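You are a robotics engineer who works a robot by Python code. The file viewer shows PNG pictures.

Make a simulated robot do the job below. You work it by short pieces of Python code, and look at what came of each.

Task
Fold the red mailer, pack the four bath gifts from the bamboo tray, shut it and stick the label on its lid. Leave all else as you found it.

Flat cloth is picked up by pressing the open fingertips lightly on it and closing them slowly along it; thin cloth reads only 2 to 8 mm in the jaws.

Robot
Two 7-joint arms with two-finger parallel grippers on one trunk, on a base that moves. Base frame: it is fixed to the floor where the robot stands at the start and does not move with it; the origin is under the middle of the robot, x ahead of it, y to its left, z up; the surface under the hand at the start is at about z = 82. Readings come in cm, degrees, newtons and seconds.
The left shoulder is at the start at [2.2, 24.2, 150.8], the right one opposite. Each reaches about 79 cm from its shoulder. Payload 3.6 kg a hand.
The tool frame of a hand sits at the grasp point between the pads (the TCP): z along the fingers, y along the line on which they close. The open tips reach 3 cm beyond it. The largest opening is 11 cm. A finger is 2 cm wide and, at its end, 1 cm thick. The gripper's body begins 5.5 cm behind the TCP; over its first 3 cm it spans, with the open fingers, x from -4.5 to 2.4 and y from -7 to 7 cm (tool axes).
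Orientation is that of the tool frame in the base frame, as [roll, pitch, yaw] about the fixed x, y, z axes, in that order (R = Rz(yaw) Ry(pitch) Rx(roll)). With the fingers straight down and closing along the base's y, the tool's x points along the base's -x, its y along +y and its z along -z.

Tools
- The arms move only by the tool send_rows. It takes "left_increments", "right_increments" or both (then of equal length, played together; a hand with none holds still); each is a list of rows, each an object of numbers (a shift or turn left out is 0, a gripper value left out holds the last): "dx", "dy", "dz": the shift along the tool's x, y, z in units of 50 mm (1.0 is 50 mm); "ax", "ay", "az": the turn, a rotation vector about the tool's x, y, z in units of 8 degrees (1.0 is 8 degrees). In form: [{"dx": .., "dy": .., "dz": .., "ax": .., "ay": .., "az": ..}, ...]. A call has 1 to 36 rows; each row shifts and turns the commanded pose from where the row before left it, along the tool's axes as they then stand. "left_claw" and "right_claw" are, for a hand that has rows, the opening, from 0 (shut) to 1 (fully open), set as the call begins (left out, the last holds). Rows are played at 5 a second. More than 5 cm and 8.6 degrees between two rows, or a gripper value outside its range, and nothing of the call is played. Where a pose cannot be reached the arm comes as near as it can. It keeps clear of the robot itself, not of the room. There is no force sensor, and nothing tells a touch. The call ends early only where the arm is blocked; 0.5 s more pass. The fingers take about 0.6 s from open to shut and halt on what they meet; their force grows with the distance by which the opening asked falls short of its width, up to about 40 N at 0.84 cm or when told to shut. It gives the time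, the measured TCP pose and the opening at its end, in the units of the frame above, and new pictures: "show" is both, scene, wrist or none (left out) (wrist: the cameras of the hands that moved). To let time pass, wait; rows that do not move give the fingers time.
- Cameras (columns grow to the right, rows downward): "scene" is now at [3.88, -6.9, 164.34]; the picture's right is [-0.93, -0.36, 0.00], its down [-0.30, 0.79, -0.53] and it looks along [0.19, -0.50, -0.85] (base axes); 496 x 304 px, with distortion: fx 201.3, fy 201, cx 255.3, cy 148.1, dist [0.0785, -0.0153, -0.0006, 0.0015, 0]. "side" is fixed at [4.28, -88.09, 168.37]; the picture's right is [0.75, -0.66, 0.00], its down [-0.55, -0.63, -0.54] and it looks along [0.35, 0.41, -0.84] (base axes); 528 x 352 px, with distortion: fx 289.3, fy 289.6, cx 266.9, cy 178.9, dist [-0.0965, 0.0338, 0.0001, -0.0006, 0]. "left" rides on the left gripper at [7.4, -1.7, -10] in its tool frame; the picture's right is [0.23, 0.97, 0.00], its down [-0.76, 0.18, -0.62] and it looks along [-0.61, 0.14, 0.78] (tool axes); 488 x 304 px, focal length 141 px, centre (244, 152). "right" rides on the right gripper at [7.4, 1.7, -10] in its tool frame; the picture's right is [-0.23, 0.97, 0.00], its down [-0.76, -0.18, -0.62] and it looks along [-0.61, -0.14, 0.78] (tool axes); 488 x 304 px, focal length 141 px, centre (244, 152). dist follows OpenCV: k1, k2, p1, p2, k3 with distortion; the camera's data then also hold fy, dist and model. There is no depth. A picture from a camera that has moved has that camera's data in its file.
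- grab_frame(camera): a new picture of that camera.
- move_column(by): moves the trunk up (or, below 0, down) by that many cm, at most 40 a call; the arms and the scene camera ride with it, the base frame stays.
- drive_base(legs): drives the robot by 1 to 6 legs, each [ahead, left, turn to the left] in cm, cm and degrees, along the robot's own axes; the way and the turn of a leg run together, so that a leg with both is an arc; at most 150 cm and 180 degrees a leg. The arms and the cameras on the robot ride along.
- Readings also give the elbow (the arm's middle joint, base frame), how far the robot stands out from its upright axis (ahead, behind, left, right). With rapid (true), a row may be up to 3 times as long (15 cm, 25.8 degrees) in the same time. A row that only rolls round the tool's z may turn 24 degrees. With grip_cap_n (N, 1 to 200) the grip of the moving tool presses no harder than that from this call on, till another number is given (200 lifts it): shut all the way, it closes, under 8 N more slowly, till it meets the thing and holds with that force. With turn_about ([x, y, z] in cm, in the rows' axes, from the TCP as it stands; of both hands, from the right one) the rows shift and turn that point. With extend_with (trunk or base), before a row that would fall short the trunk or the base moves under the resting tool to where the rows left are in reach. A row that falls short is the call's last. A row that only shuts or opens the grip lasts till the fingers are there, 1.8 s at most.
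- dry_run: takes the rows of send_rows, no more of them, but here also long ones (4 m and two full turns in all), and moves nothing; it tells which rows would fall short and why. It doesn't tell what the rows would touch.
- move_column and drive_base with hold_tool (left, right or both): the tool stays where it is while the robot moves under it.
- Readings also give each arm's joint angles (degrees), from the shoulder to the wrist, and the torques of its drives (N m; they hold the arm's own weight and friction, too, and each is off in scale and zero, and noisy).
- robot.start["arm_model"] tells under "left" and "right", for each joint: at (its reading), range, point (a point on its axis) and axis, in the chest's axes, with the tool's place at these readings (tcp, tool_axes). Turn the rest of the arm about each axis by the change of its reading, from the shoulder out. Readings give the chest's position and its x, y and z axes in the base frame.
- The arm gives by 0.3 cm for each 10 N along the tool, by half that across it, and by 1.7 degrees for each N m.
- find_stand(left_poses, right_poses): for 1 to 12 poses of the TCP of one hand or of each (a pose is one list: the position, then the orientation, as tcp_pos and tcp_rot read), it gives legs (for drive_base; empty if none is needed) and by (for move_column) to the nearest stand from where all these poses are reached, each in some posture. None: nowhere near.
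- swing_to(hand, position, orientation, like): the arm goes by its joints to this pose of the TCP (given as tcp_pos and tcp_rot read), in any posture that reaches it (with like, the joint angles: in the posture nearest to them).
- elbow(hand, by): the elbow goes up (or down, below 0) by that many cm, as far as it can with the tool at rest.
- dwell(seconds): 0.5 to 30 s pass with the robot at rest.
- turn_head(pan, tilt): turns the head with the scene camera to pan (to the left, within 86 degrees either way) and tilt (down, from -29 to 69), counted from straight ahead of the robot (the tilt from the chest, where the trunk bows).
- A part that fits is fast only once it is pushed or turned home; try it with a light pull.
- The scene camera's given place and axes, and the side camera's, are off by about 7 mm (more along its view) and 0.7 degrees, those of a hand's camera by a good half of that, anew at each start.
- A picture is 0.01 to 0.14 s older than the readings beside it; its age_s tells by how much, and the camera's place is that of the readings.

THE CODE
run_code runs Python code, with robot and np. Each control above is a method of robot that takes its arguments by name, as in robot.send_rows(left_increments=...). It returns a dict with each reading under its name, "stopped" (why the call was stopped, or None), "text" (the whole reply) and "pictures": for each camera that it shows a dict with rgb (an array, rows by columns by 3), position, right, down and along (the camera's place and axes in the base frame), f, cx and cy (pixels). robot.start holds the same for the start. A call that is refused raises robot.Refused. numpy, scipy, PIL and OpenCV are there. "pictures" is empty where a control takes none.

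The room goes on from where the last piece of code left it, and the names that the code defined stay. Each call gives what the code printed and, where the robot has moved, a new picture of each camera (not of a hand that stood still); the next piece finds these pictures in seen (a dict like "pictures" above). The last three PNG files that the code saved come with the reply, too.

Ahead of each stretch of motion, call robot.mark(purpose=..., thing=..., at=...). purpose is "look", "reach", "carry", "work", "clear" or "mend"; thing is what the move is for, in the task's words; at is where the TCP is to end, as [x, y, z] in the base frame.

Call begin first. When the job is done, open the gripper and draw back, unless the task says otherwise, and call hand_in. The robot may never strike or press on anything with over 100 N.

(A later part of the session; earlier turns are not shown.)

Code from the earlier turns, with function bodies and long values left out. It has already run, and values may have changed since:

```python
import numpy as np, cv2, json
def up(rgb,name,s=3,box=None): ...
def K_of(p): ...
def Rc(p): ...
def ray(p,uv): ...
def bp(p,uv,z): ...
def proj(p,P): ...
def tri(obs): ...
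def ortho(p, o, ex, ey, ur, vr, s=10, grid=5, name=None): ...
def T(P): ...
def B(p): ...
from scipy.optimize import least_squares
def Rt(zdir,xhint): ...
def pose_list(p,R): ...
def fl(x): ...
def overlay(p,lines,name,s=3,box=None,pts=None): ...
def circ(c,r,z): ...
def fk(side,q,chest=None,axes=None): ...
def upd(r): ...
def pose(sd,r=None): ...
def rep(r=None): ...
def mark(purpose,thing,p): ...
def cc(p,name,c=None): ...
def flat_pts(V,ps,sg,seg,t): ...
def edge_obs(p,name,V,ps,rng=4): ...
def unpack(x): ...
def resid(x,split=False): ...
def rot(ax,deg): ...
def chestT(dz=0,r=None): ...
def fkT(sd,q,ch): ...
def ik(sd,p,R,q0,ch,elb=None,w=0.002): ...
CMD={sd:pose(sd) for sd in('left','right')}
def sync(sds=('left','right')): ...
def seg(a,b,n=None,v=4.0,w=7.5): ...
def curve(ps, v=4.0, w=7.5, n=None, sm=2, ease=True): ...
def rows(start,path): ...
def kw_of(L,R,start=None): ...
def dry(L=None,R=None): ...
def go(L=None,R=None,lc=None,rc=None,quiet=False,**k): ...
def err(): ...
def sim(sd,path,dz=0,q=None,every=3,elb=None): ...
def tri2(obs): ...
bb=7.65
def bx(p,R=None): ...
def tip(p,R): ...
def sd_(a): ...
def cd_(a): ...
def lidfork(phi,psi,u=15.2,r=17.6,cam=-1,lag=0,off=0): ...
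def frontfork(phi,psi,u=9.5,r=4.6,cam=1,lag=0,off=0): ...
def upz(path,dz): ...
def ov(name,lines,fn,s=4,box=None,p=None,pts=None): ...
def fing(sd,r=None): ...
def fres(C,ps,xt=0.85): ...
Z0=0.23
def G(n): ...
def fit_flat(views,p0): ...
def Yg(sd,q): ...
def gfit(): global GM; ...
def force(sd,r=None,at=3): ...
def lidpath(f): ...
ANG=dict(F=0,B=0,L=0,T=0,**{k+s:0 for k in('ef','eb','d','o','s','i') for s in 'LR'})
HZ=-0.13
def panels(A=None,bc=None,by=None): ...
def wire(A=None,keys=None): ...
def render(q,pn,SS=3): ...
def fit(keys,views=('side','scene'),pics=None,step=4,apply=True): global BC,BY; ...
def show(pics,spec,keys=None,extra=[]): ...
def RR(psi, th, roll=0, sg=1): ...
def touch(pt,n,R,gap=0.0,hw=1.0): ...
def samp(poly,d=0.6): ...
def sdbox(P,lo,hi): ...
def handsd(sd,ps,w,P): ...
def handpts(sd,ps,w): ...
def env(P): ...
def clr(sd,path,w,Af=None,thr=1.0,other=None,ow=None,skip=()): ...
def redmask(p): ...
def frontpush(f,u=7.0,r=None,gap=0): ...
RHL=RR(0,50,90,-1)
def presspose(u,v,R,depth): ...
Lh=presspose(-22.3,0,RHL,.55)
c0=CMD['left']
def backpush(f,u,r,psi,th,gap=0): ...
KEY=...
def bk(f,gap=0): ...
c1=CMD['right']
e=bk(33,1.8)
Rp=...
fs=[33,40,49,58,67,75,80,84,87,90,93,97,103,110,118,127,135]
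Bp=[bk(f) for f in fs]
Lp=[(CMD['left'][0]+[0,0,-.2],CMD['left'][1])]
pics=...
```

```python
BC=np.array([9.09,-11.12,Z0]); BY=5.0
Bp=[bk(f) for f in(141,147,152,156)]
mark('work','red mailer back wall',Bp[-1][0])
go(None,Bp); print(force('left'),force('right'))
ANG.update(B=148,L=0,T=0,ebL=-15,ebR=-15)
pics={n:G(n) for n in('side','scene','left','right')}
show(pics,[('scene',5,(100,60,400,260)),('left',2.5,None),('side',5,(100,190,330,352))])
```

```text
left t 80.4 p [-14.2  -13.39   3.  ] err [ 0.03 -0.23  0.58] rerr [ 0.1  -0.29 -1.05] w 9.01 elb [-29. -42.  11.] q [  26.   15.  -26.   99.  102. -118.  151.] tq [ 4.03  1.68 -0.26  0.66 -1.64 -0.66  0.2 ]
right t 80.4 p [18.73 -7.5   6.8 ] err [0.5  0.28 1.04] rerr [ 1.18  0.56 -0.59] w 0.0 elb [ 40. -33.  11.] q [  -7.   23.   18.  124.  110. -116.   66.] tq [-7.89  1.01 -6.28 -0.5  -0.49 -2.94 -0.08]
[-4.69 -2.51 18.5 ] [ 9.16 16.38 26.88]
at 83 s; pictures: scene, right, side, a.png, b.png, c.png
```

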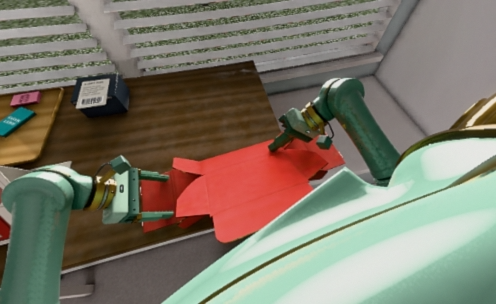

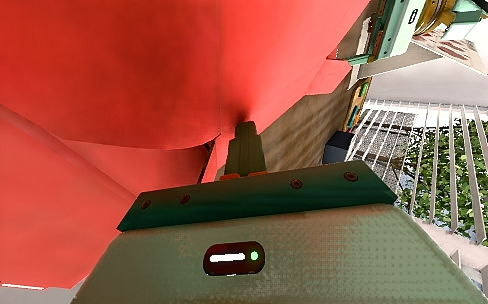

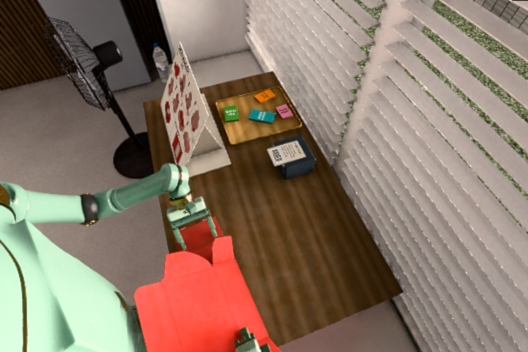

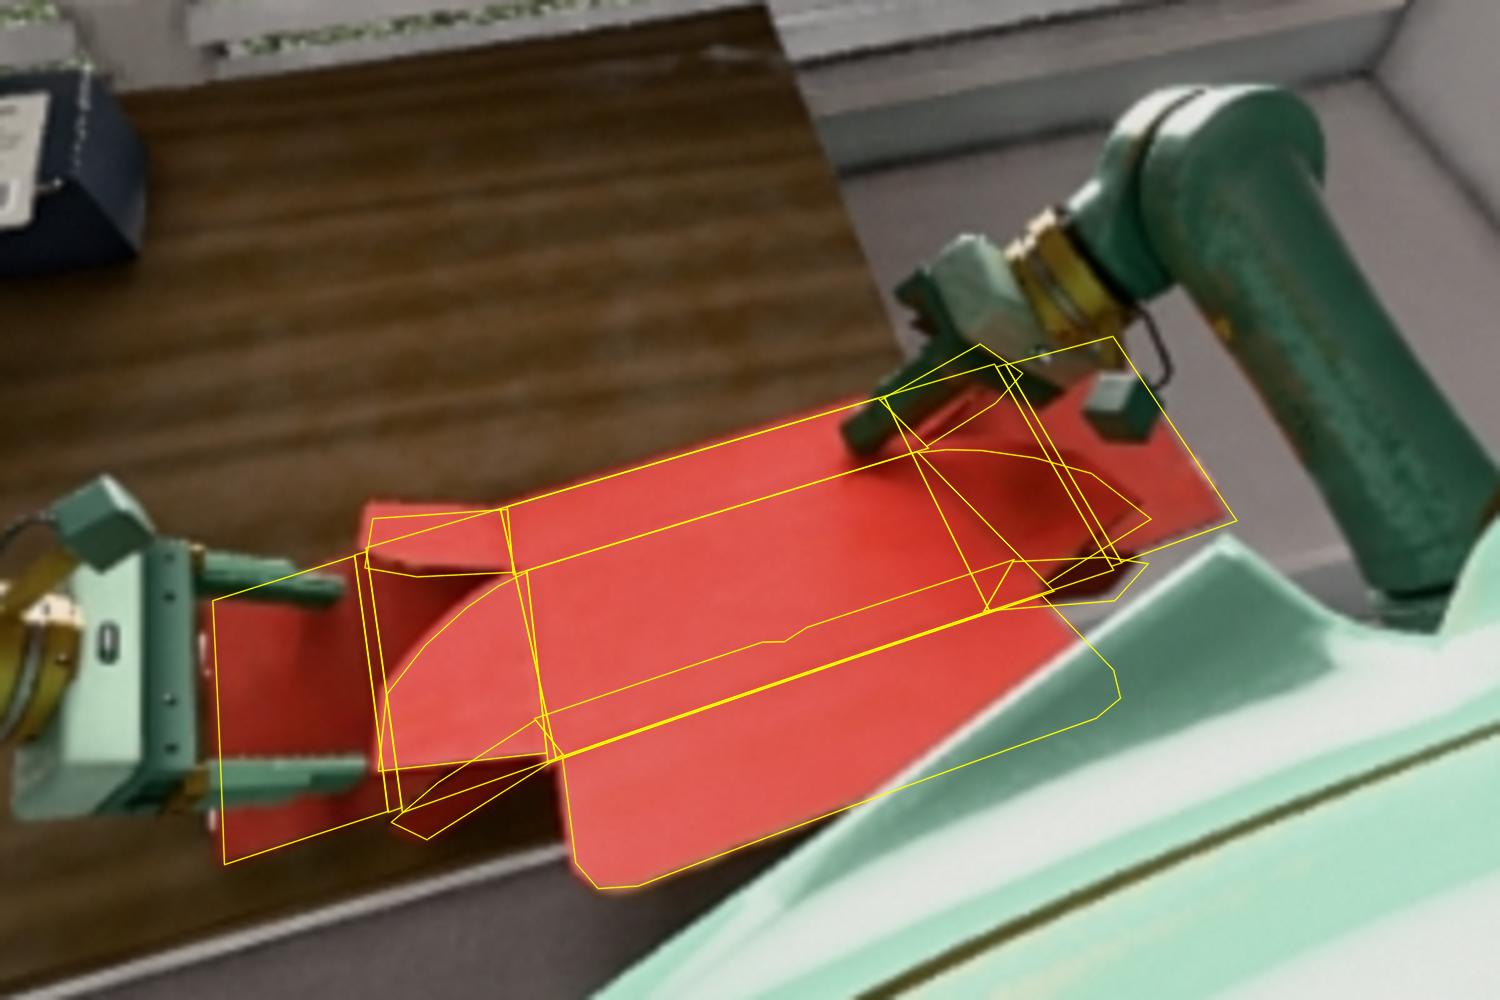

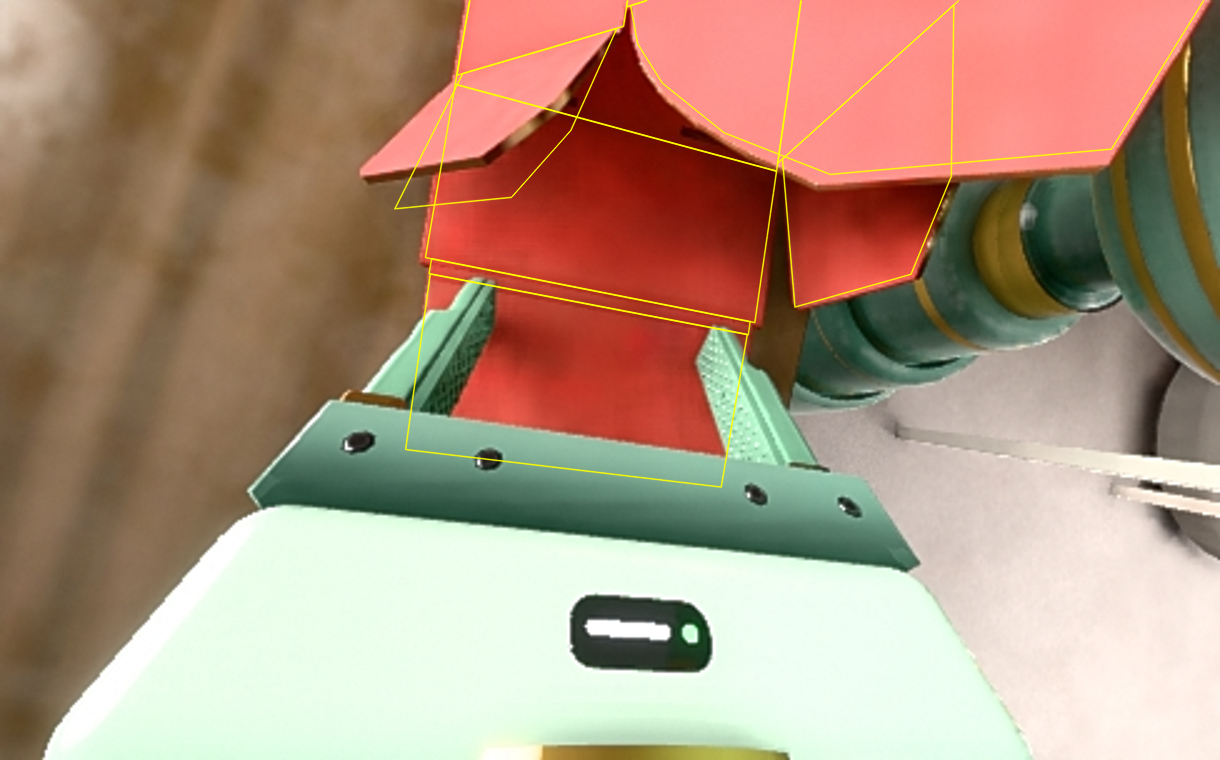

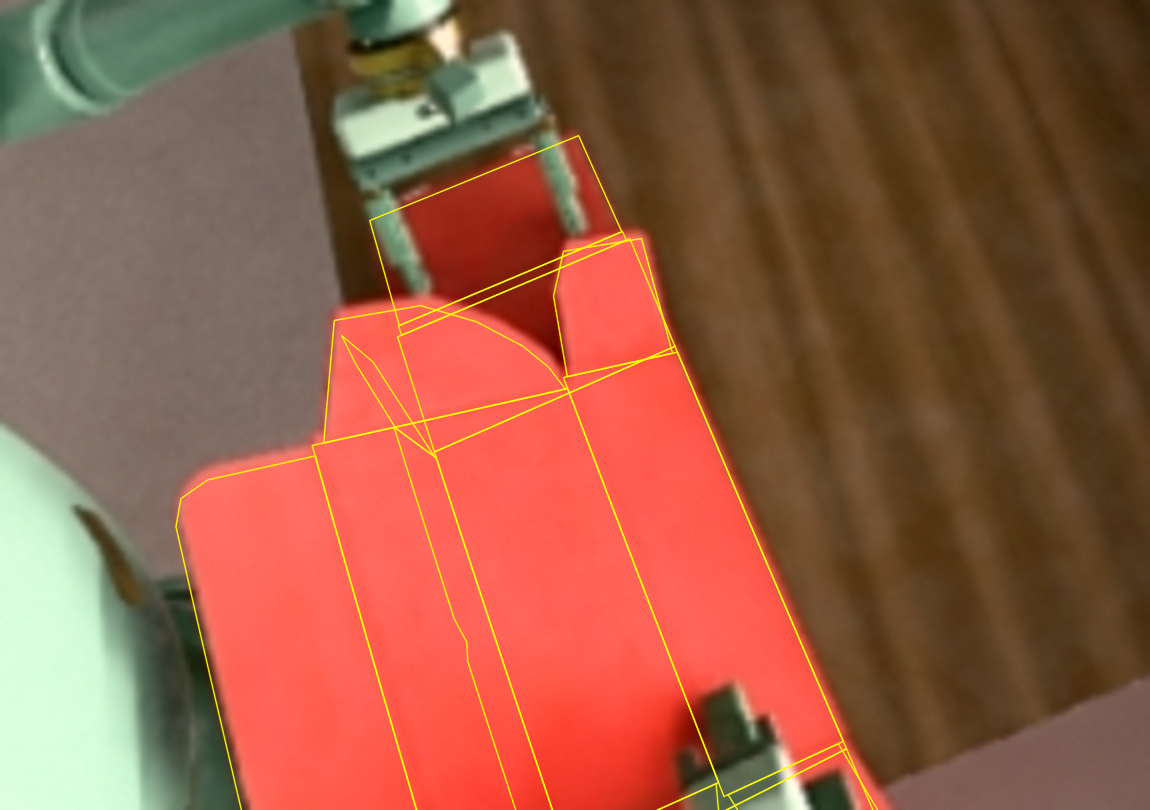

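```python
upd(robot.dwell(seconds=3)); print(force('right'))
KEY2=np.array([[62,10.5,6.6,-24,14],[80,9.5,6.6,-24,22],[100,8.8,6.7,-20,30],[120,8,6.6,-12,37],[140,7.5,6.3,-2,42],[160,7.2,6.0,3,45]])
def bk2(f,gap=0): return backpush(f,*[np.interp(f,KEY2[:,0],KEY2[:,k]) for k in(1,2,3,4)],gap)
fs=[148,140,131,122,113,104,96,88,81,75,70,67]
Bp=[bk2(f,.3) for f in fs]
ANG.update(ebL=-16,ebR=-16)
clr('right',Bp,0,lambda i:dict(B=max(fs[i],80),L=0),thr=.3)
mark('clear','red mailer back wall',Bp[-1][0])
if dry(None,Bp):
    go(None,Bp); print(force('left'),force('right'))
    ANG.update(B=80,L=0,T=0)
    pics=fit(['u','v','yaw','B','L','T','F','ebL'],('side','scene','left'))
    pics['right']=G('right')
    show(pics,[('scene',5,(100,30,400,260)),('left',2.5,None),('side',5,(130,190,360,352))])
```

```text
[8.58 4.66 7.37]
3 [18.8 -4.3  8.3] cam/dR 0.2
4 [19.1 -3.1  8.5] body/ebR 0.2
5 [19.4 -2.   8.5] body/ebR 0.3
dry: every row is in reach
left t 91.2 p [-14.21 -13.39   3.  ] err [ 0.02 -0.23  0.58] rerr [ 0.11 -0.39 -0.95] w 9.01 elb [-29. -42.  11.] q [  26.   15.  -26.   99.  102. -118.  151.] tq [ 3.82  1.69  0.01  0.82 -1.73 -0.69  0.14]
right t 91.2 p [20.79  2.74  6.44] err [ 0.03 -0.22  0.11] rerr [ 0.45 -0.18  0.3 ] w 0.0 elb [ 39. -17.  17.] q [  28.   36.   -5.   62.  160. -139.   42.] tq [10.37  9.1   4.64  4.49  0.78  0.62  0.  ]
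[-4.22 -2.48 18.24] [-2.72 -0.15 -2.42]
fit {'u': (8.72, 0.1), 'v': (-10.81, 0.0), 'yaw': (5.29, 0.0), 'B': (89.78, 0.1), 'L': (1.56, 0.1), 'T': (2.63, 0.3), 'F': (85.75, 0.1), 'ebL': (-20.13, 0.1)}
at 91 s; pictures: scene, right, side, a.png, b.png, c.png
```

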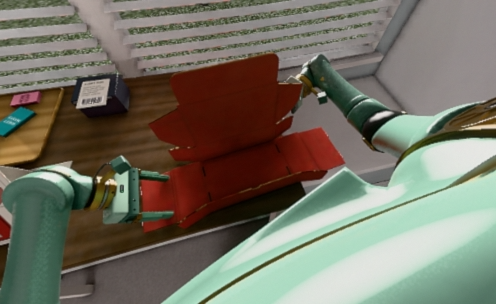

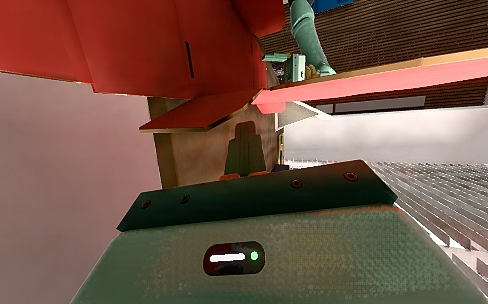

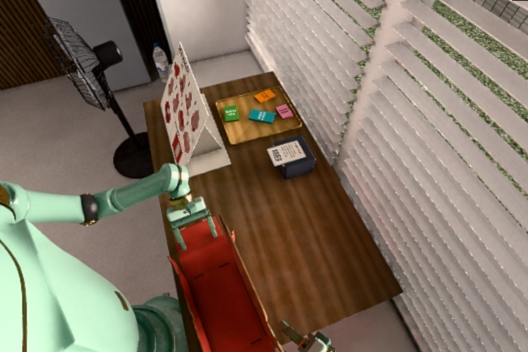

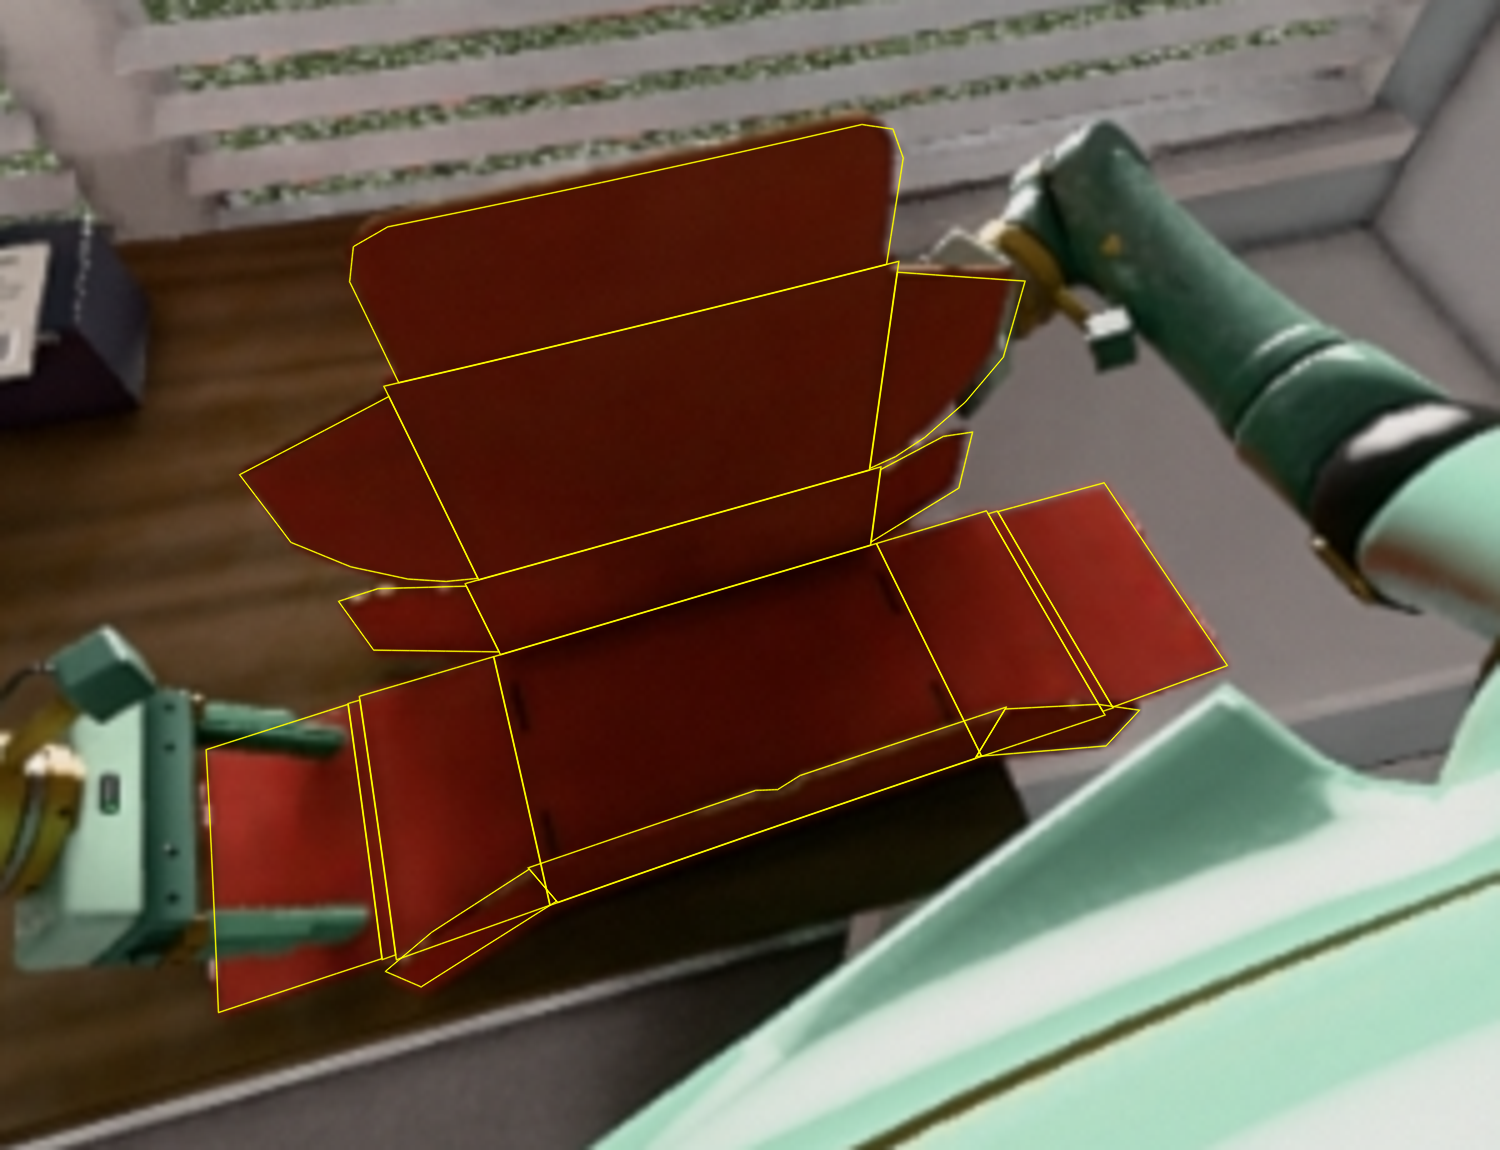

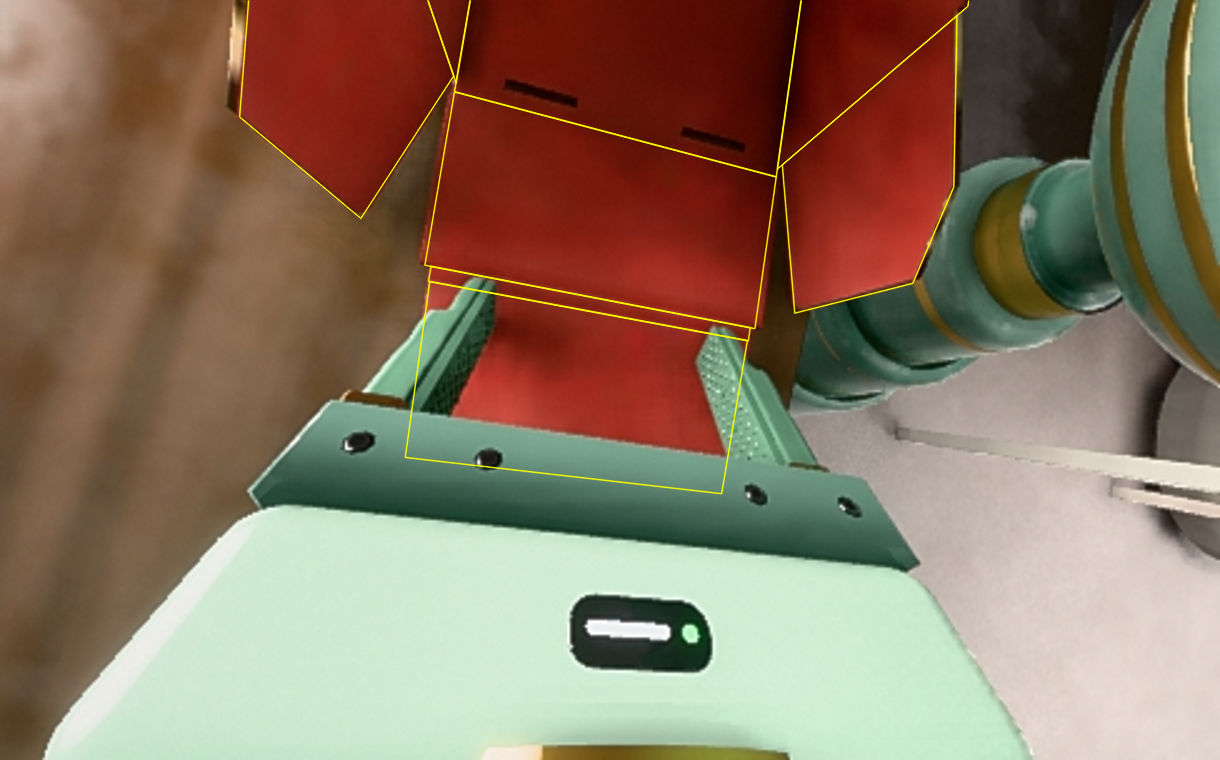

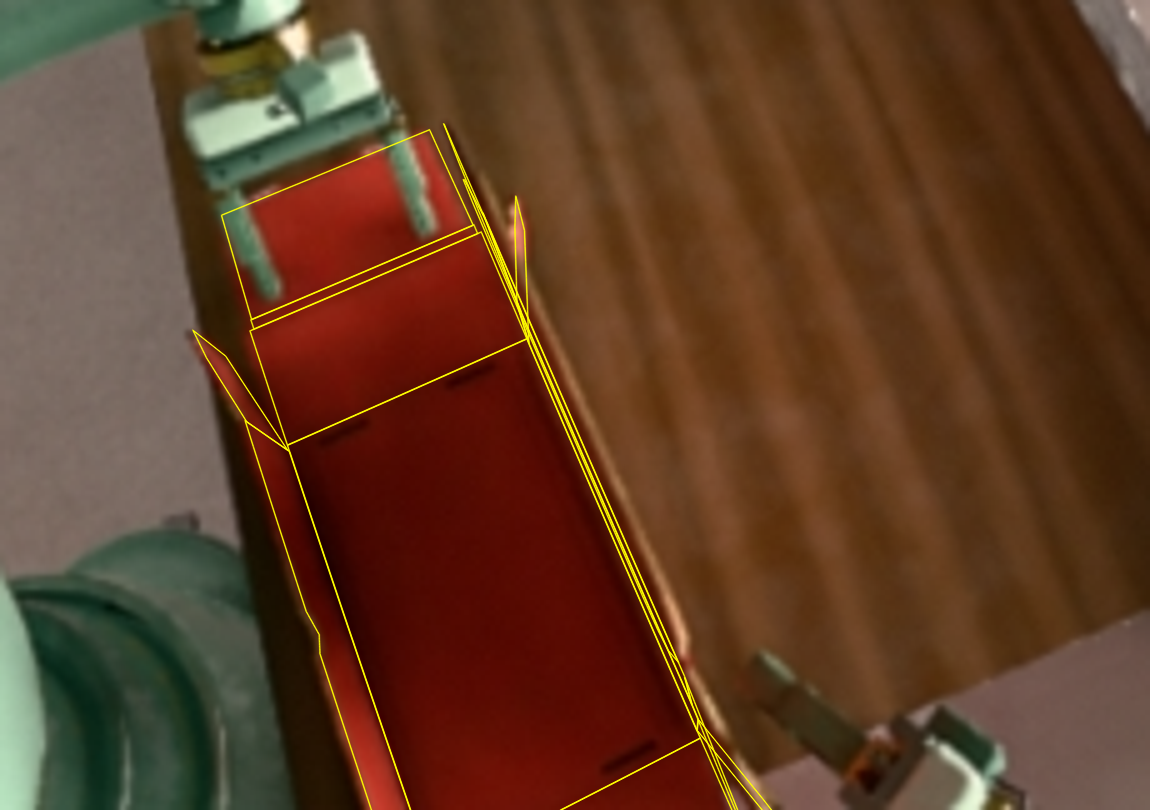

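```python
BC=np.array([8.85,-10.85,Z0]); BY=5.25
ANG.update(B=88.5,L=0,T=0,F=86,ebL=-20,ebR=-18,dR=6)
EW=4.9
def earpose(sg,fb,u,vp,w=EW,z=2.8,th=20,psi=0):
    # vp: |v| of the sweeping finger's pad; fb=+1 back, -1 front
    return tip([sg*u,fb*(vp+w/2),z],RR(psi,th,90,sg))
SW=[(16.3,11.0),(16.2,8.6),(15.8,6.6),(14.9,4.9),(13.5,3.9),(11.9,3.55),(10.0,3.5),(8.2,3.55)]
SE=[-14,3,26,52,73,90,113,132]
def earsweep(sg,fb): return [earpose(sg,fb,u,v) for u,v in SW]
def earpinch(sg,fb,w): return earpose(sg,fb,8.0,7.8-w,w)
c1=CMD['right']; st=earpose(1,1,16.3,12.3,w=0,z=3.2)
Rp=curve([c1,tip([15,12.6,5.2],RR(-12,17,35)),st],v=3,w=8.2)
Sp=earsweep(1,1)
clr('right',Rp,0); print(); clr('right',Sp,EW,lambda i:dict(ebR=SE[i]),thr=.8); print(); clr('right',[earpinch(1,1,1.7)],1.7,lambda i:dict(ebR=160))
print(len(Rp)); dry(None,Rp+Sp+[earpinch(1,1,1.7)]); q=sim('right',Rp+Sp,every=4)
```

```text
7 [25.7  3.6  5.7] fing/ebR 0.9
8 [26.   3.6  5.5] fing/ebR 0.8
9 [26.1  3.5  5.3] fing/ebR 0.7
10 [26.3  3.4  5. ] fing/ebR 0.7
11 [26.5  3.3  4.8] fing/ebR 0.6
12 [26.7  3.2  4.6] fing/ebR 0.6
13 [26.8  3.1  4.5] fing/ebR 0.7

0 [26.7  4.3  4.1] fing/ebR -0.2
1 [26.8  1.9  4.1] fing/ebR -0.4
2 [26.6 -0.1  4.1] fing/ebR -0.2
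3 [25.8 -1.9  4.1] fing/ebR 0.0
4 [24.5 -3.   4.1] fing/ebR 0.1
5 [23.  -3.5  4.1] fing/B 0.6, fing/ebR -0.1
6 [21.1 -3.8  4.1] fing/B 0.5, fing/ebR -0.0, cam/dR 0.5
7 [19.3 -3.9  4.1] fing/B 0.5, fing/ebR 0.0, cam/dR -1.2

0 [19.  -2.9  4.1] fing/B -0.1, fing/ebR -0.1, cam/dR -0.7
14
dry: every row is in reach
0 [21.2  3.1  6.3] q [  28.   37.   -5.   61.  160. -137.   44.] e 0.00 elb [ 39. -17.  17.] wr [37. 12. 12.]
4 [24.4  3.7  6.2] q [  22.   43.   -5.   63.  159. -124.   62.] e 0.00 elb [ 43. -19.  18.] wr [42. 10. 11.]
8 [26.   3.6  5.5] q [  15.   48.   -7.   67.  157. -110.   82.] e 0.00 elb [ 46. -21.  19.] wr [44.  7. 11.]
12 [26.7  3.2  4.6] q [  9.  53.  -9.  73. 156. -95. 102.] e 0.00 elb [ 48. -22.  20.] wr [44.  5. 11.]
16 [26.6 -0.1  4.1] q [ -1.  54.  -5.  82. 155. -88. 103.] e 0.00 elb [ 50. -25.  21.] wr [44.  2. 11.]
20 [21.1 -3.8  4.1] q [ -7.  52.  -5.  95. 145. -76. 104.] e 0.00 elb [ 50. -27.  20.] wr [39. -2. 11.]
21 [19.3 -3.9  4.1] q [ -5.  50.  -7.  97. 142. -73. 106.] e 0.00 elb [ 49. -27.  19.] wr [37. -2. 11.]
at 91 s; pictures: scene, side
```

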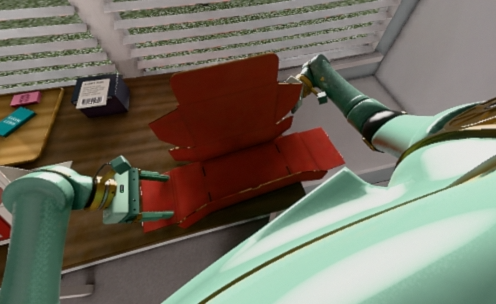

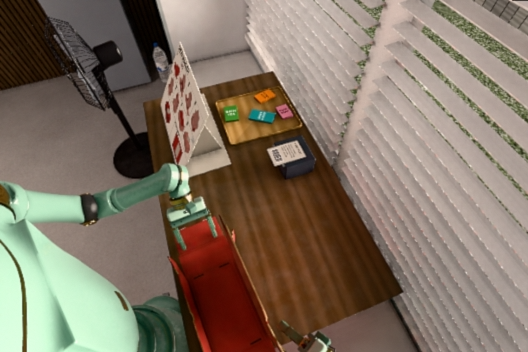

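```python
def earpose(sg,fb,u,vp,w=EW,z=3.6,th=13,psi=0):
    return tip([sg*u,fb*(vp+w/2),z],RR(psi,th,90,sg))
SW=[(16.3,11.0),(16.2,8.6),(15.8,6.6),(14.9,4.9),(13.5,3.9),(11.9,3.55),(10.2,3.5),(8.7,3.55)]
def earpinch(sg,fb,w): return earpose(sg,fb,8.7,7.8-w,w)
st=earpose(1,1,16.3,12.4,w=0,z=3.8)
Rp=curve([CMD['right'],tip([15,12.8,5.4],RR(-12,14,35)),st],v=3,w=8.2); Sp=earsweep(1,1)
clr('right',Rp,0,thr=.5); clr('right',Sp,EW,lambda i:dict(ebR=SE[i]),thr=.5,skip=('ebR',))
mark('work','red mailer ear',Sp[-1][0])
ok=go(None,Rp,quiet=True) and go(None,Sp,rc=EW/11)
ANG['ebR']=126
pics={n:G(n) for n in('side','scene','right')}
show(pics,[('scene',7,(200,40,380,200)),('right',2.5,None)])
```

```text
6 [21.4 -3.7  4.5] fing/B 0.5
left t 96.9 p [-14.21 -13.39   3.  ] err [ 0.02 -0.23  0.58] rerr [ 0.11 -0.39 -0.85] w 9.0 elb [-29. -42.  11.] q [  26.   15.  -26.   99.  102. -118.  151.] tq [ 3.63  1.82  0.04  1.05 -1.7  -0.66  0.14]
right t 96.9 p [19.9  -3.96  4.3 ] err [ 0.03 -0.15 -0.2 ] rerr [0.47 0.05 0.1 ] w 4.86 elb [ 46. -29.  15.] q [ -6.  38.   5.  92. 144. -90. 111.] tq [ 5.6   7.75  4.31  3.92  0.83  0.3  -0.02]
at 97 s; pictures: scene, right, side, a.png, b.png
```

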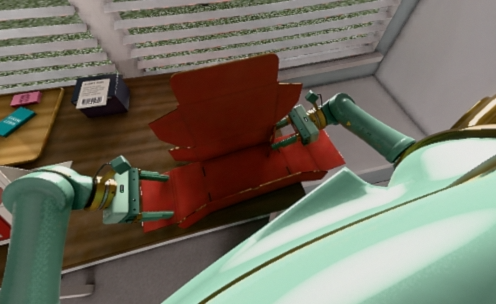

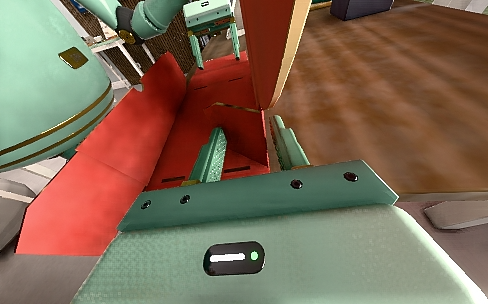

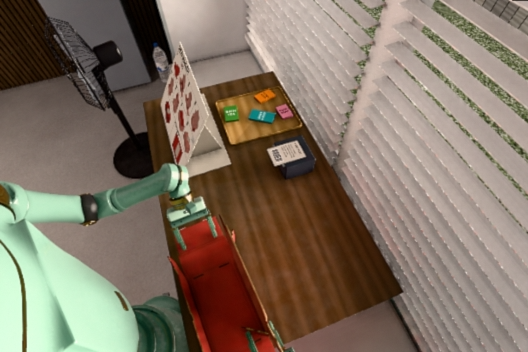

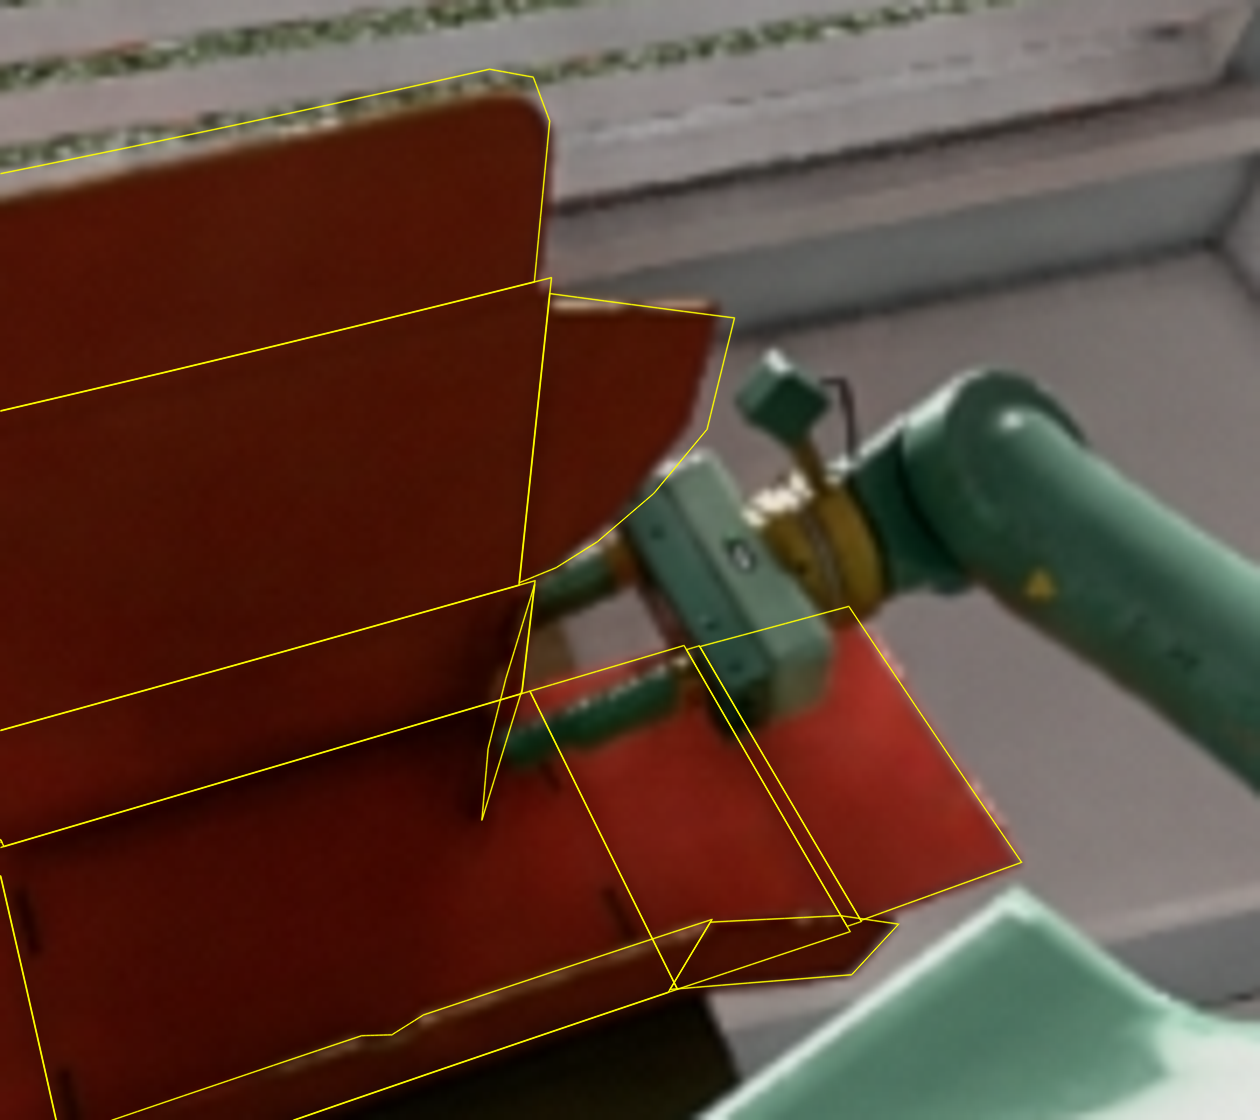

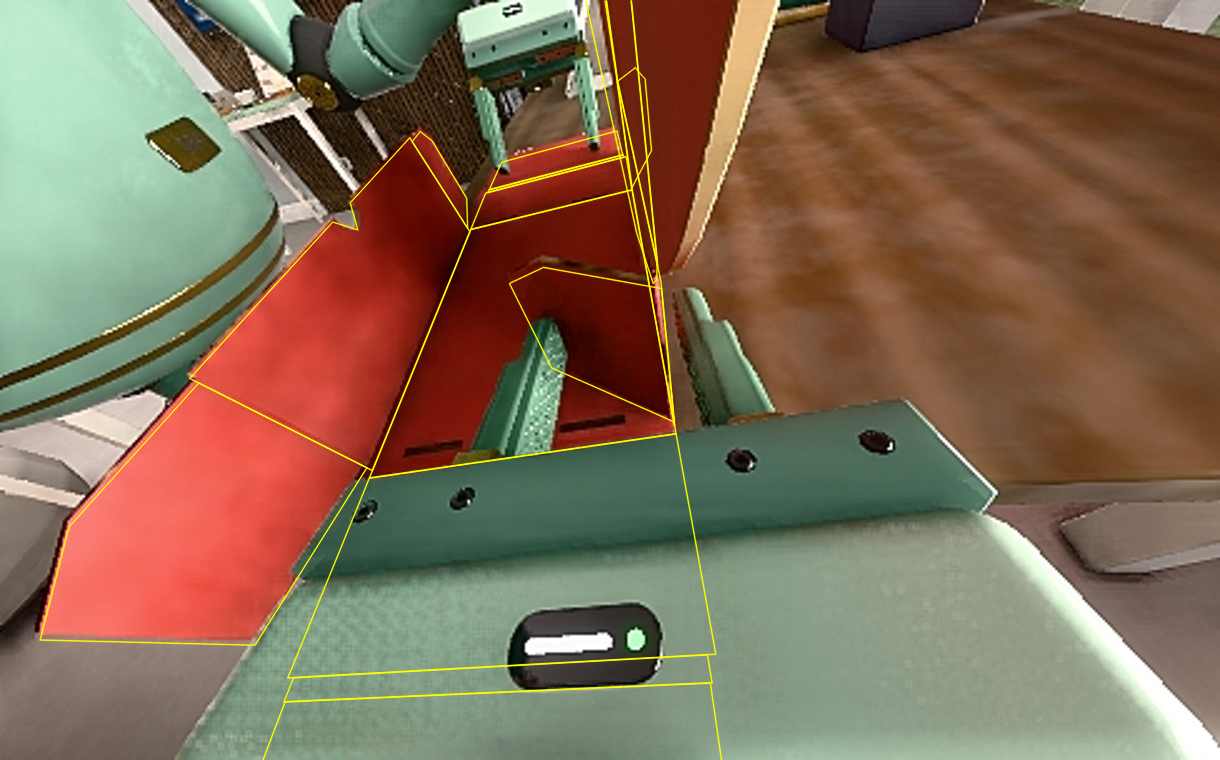

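```python
pp=earpinch(1,1,1.4)
Rp=seg(CMD['right'],pp,3)+[pp]*3
go(None,Rp,rc=1.4/11)
ANG['ebR']=160
pr=G('right'); ov('right',wire(None,['ebR','B','base']),'a.png',7,(170,70,330,200),pr);
# open and draw back so that the ear springs free
b=earpose(1,1,15.0,3.5); Rp=[earpose(1,1,8.7,4.6),earpose(1,1,9.2,3.6)]+curve([earpose(1,1,9.2,3.6),b],v=2)
go(None,Rp,rc=EW/11)
ANG['ebR']=90
pics={n:G(n) for n in('side','scene','right')}
ov('right',wire(None,['ebR','B','base']),'b.png',6,(130,20,330,200),pics['right']); ov('scene',wire(),'c.png',7,(200,60,380,200),pics['scene']);
```

```text
left t 98.2 p [-14.17 -13.39   3.  ] err [ 0.06 -0.22  0.58] rerr [ 0.11 -0.39 -0.95] w 9.01 elb [-29. -42.  11.] q [  26.   15.  -26.   99.  102. -118.  151.] tq [ 3.8   1.74  0.15  0.69 -1.78 -0.82  0.11]
right t 98.2 p [19.75 -2.9   4.43] err [-0.02 -0.19 -0.07] rerr [0.47 0.05 0.1 ] w 1.37 elb [ 45. -29.  15.] q [ -3.  38.   4.  90. 144. -91. 112.] tq [ 6.02  8.8   5.06  4.78  1.02  0.5  -0.05]
left t 100.2 p [-14.17 -13.39   3.  ] err [ 0.06 -0.22  0.58] rerr [ 0.13 -0.59 -0.85] w 9.01 elb [-29. -42.  11.] q [  26.   15.  -26.   99.  102. -118.  151.] tq [ 3.91  1.7   0.22  0.51 -1.82 -0.86  0.12]
right t 100.2 p [26.09 -3.33  4.33] err [-0.07 -0.05 -0.17] rerr [0.49 0.06 0.21] w 4.86 elb [ 48. -29.  17.] q [ -8.  43.   9.  85. 154. -98. 109.] tq [4.95 9.27 4.85 4.2  0.87 0.35 0.  ]
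at 100 s; pictures: scene, right, side, a.png, b.png, c.png
```

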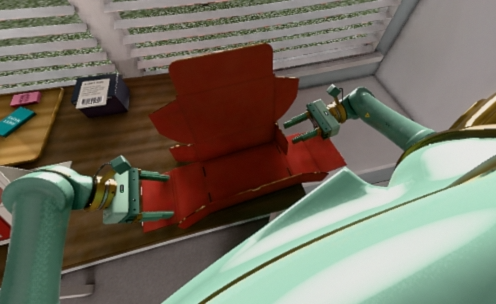

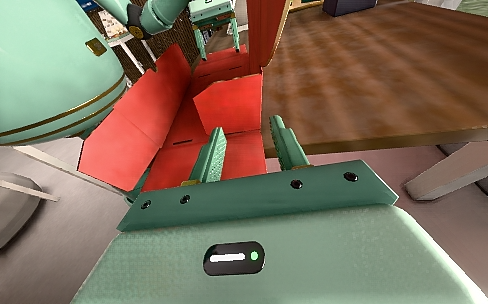

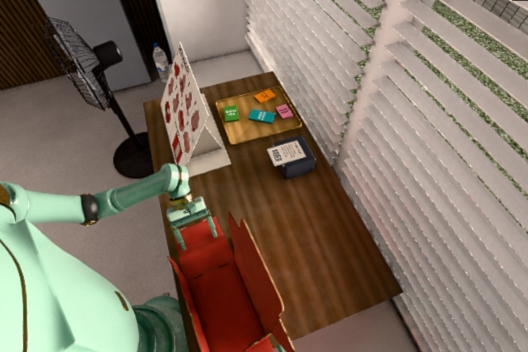

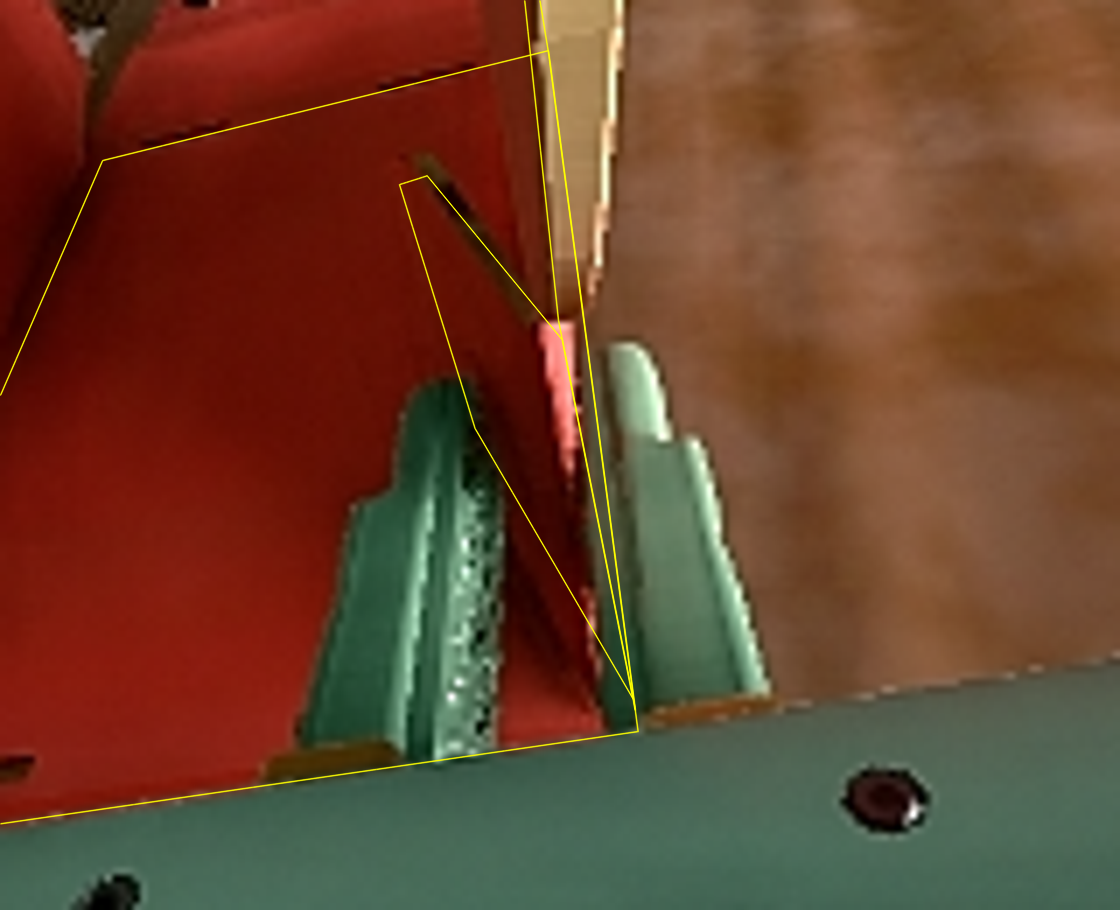

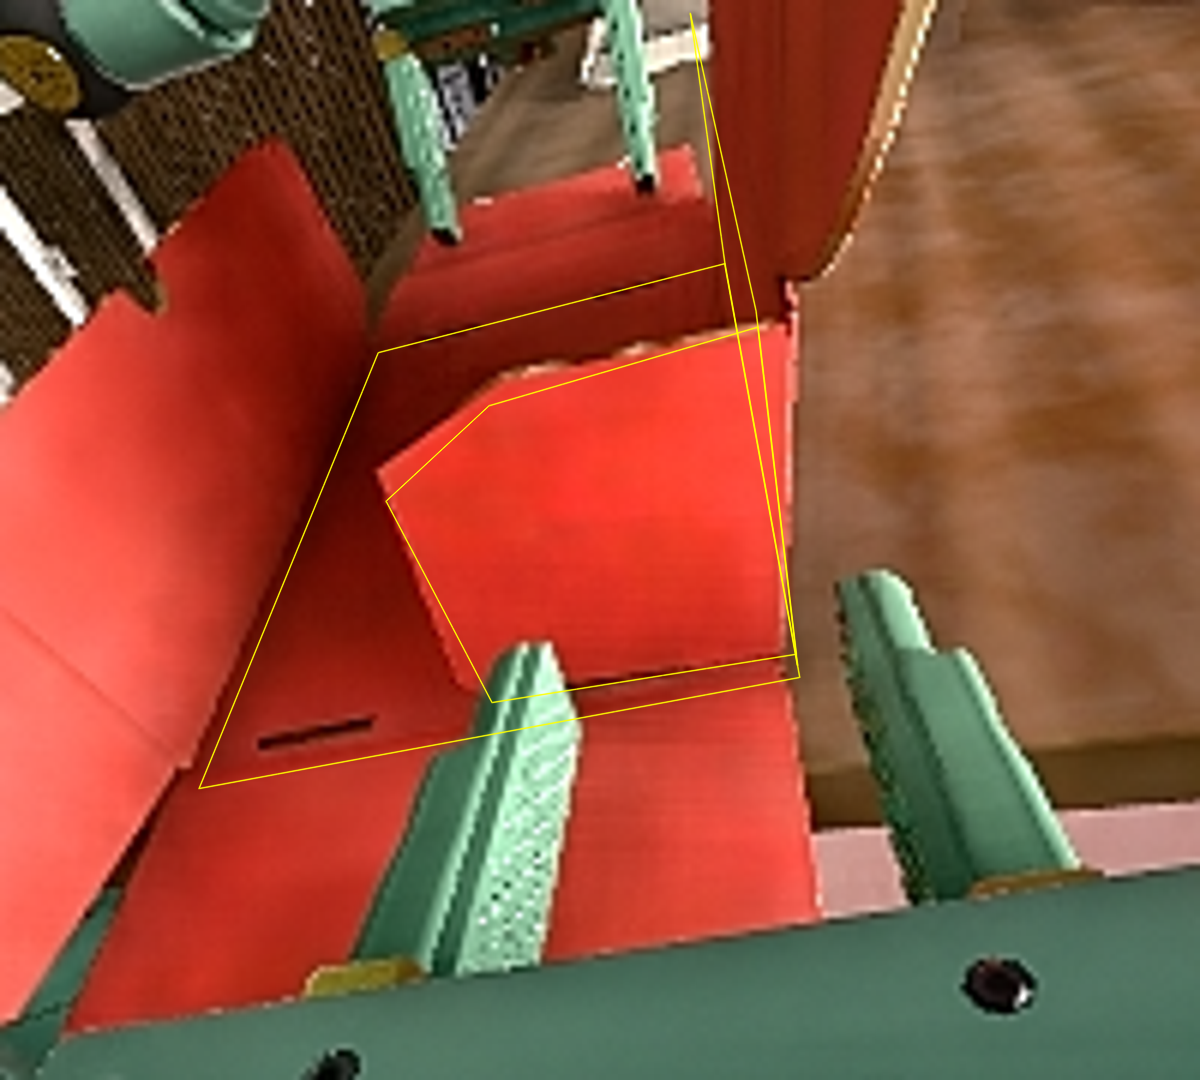

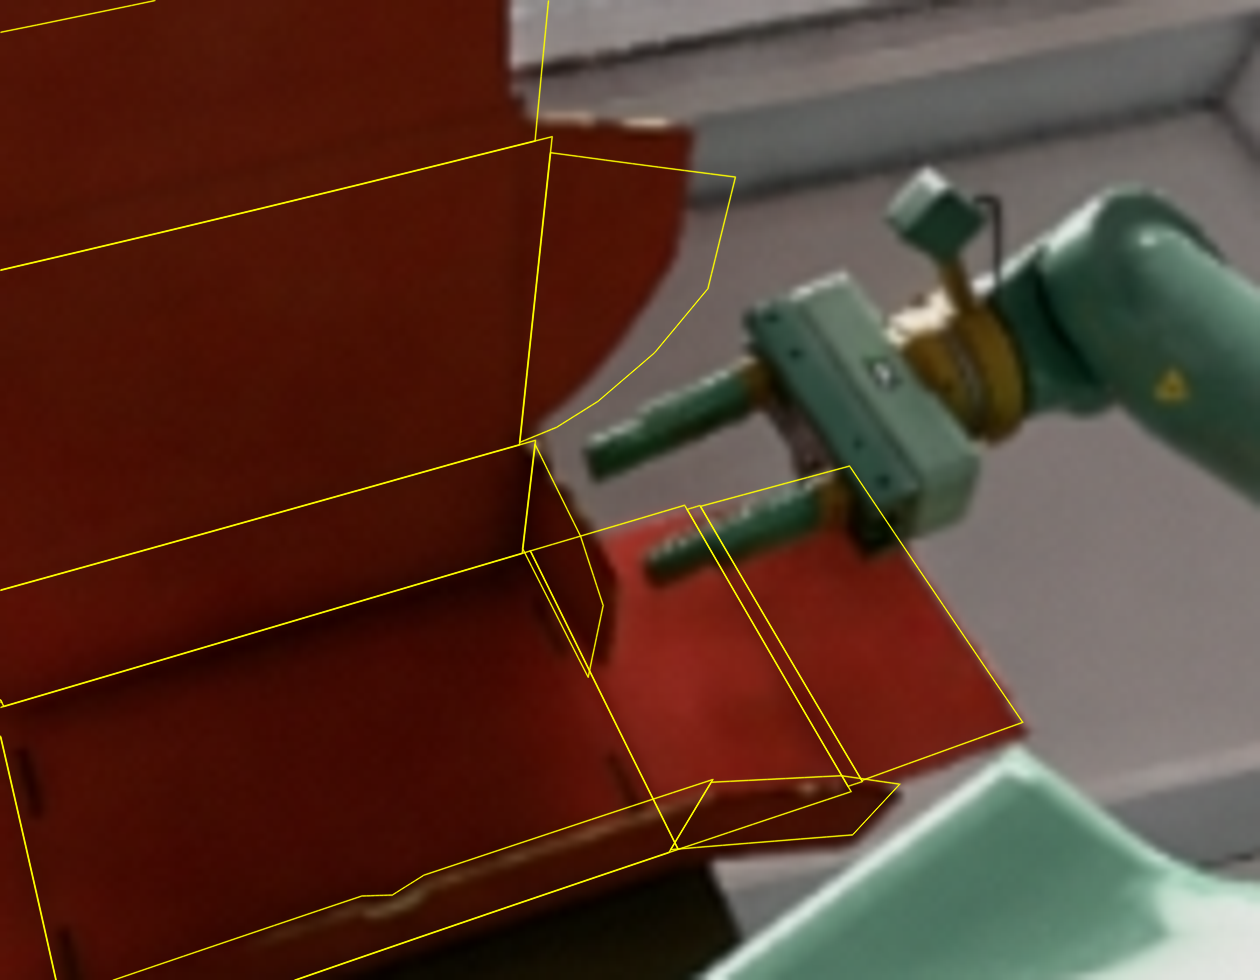

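```python
def px(xy,s,box): return (np.array(xy,float)+.5)/s-.5+np.array(box[:2] if box else (0,0))
def pfit(obs,keys,pics,apply=True,sig=None):
    global BC,BY
    def un(y):
        A=dict(ANG); bc=BC.copy(); by=BY
        for k,v in zip(keys,y):
            if k=='u': bc[0]=v
            elif k=='v': bc[1]=v
            elif k=='yaw': by=v
            else: A[k]=v
        return A,bc,by
    y0=np.array([BC[0] if k=='u' else BC[1] if k=='v' else BY if k=='yaw' else ANG.get(k,0) for k in keys],float)
    Q={n:cc(p,n) for n,p in pics.items()}
    def f(y):
        A,bc,by=un(y); pn=panels(A,bc,by); o=[]
        for n,k,i,uv in obs:
            if k=='pt':
                b=pn['base']; X=b.mean(0)+i[0]*(b[1]-b[0])/24.4+i[1]*(b[3]-b[0])/(2*bb)+[0,0,.13]
            else: X=pn[k][i]
            o.append(proj(Q[n],B(X))[0]-uv)
        return np.r_[np.concatenate(o),(y-y0)*.02]
    s=least_squares(f,y0,loss='soft_l1'); A,bc,by=un(s.x)
    print('pfit',dict(zip(keys,np.round(s.x,2).tolist())),'res',np.round(s.fun[:-len(keys)],1))
    if apply: ANG.update(A); BC=bc; BY=by
bxr=(130,20); bxs=(200,60)
obs=[('right','ebR',1,px((785,325),6,bxr)),('right','ebR',2,px((505,372),6,bxr)),('right','ebR',3,px((380,470),6,bxr)),('right','ebR',4,px((465,688),6,bxr)),('right','ebR',0,px((785,660),6,bxr)),('right','B',2,px((793,283),6,bxr)),('right','pt',(11.5,-5.55),px((258,745),6,bxr)),('right','pt',(11.5,-2.5),px((373,720),6,bxr)),
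('scene','ebR',3,px((617,582),7,bxs)),('scene','ebR',4,px((607,662),7,bxs)),('scene','iR',1,px((1028,733),7,bxs)),('scene','dR',5,px((693,128),7,bxs)),('scene','F',3,px((385,912),7,bxs))]
pfit(obs,['u','v','yaw','B','ebR','F','L'],pics)
pics=fit(['u','v','yaw','B','L','T','F'],('side','scene'),pics,apply=False)
```

```text
pfit {'u': 8.67, 'v': -11.18, 'yaw': 4.64, 'B': 81.06, 'ebR': 84.47, 'F': 84.39, 'L': -4.44} res [ 0.8 -0.6  0.3  0.6 -0.1 -0.2 -0.5  0.6 -1.2 -1.1 -0.4  3.6  1.2 -0.   0.3  0.8 -0.6 -0.2 -0.5  0.8 -0.5  0.5 -0.   0.   0.5 -0.2]
fit {'u': (8.81, 0.1), 'v': (-11.15, 0.1), 'yaw': (5.16, 0.1), 'B': (80.55, 0.1), 'L': (2.65, 0.1), 'T': (3.42, 0.2), 'F': (85.53, 0.3)}
at 100 s; pictures: none, as the robot has not moved
```

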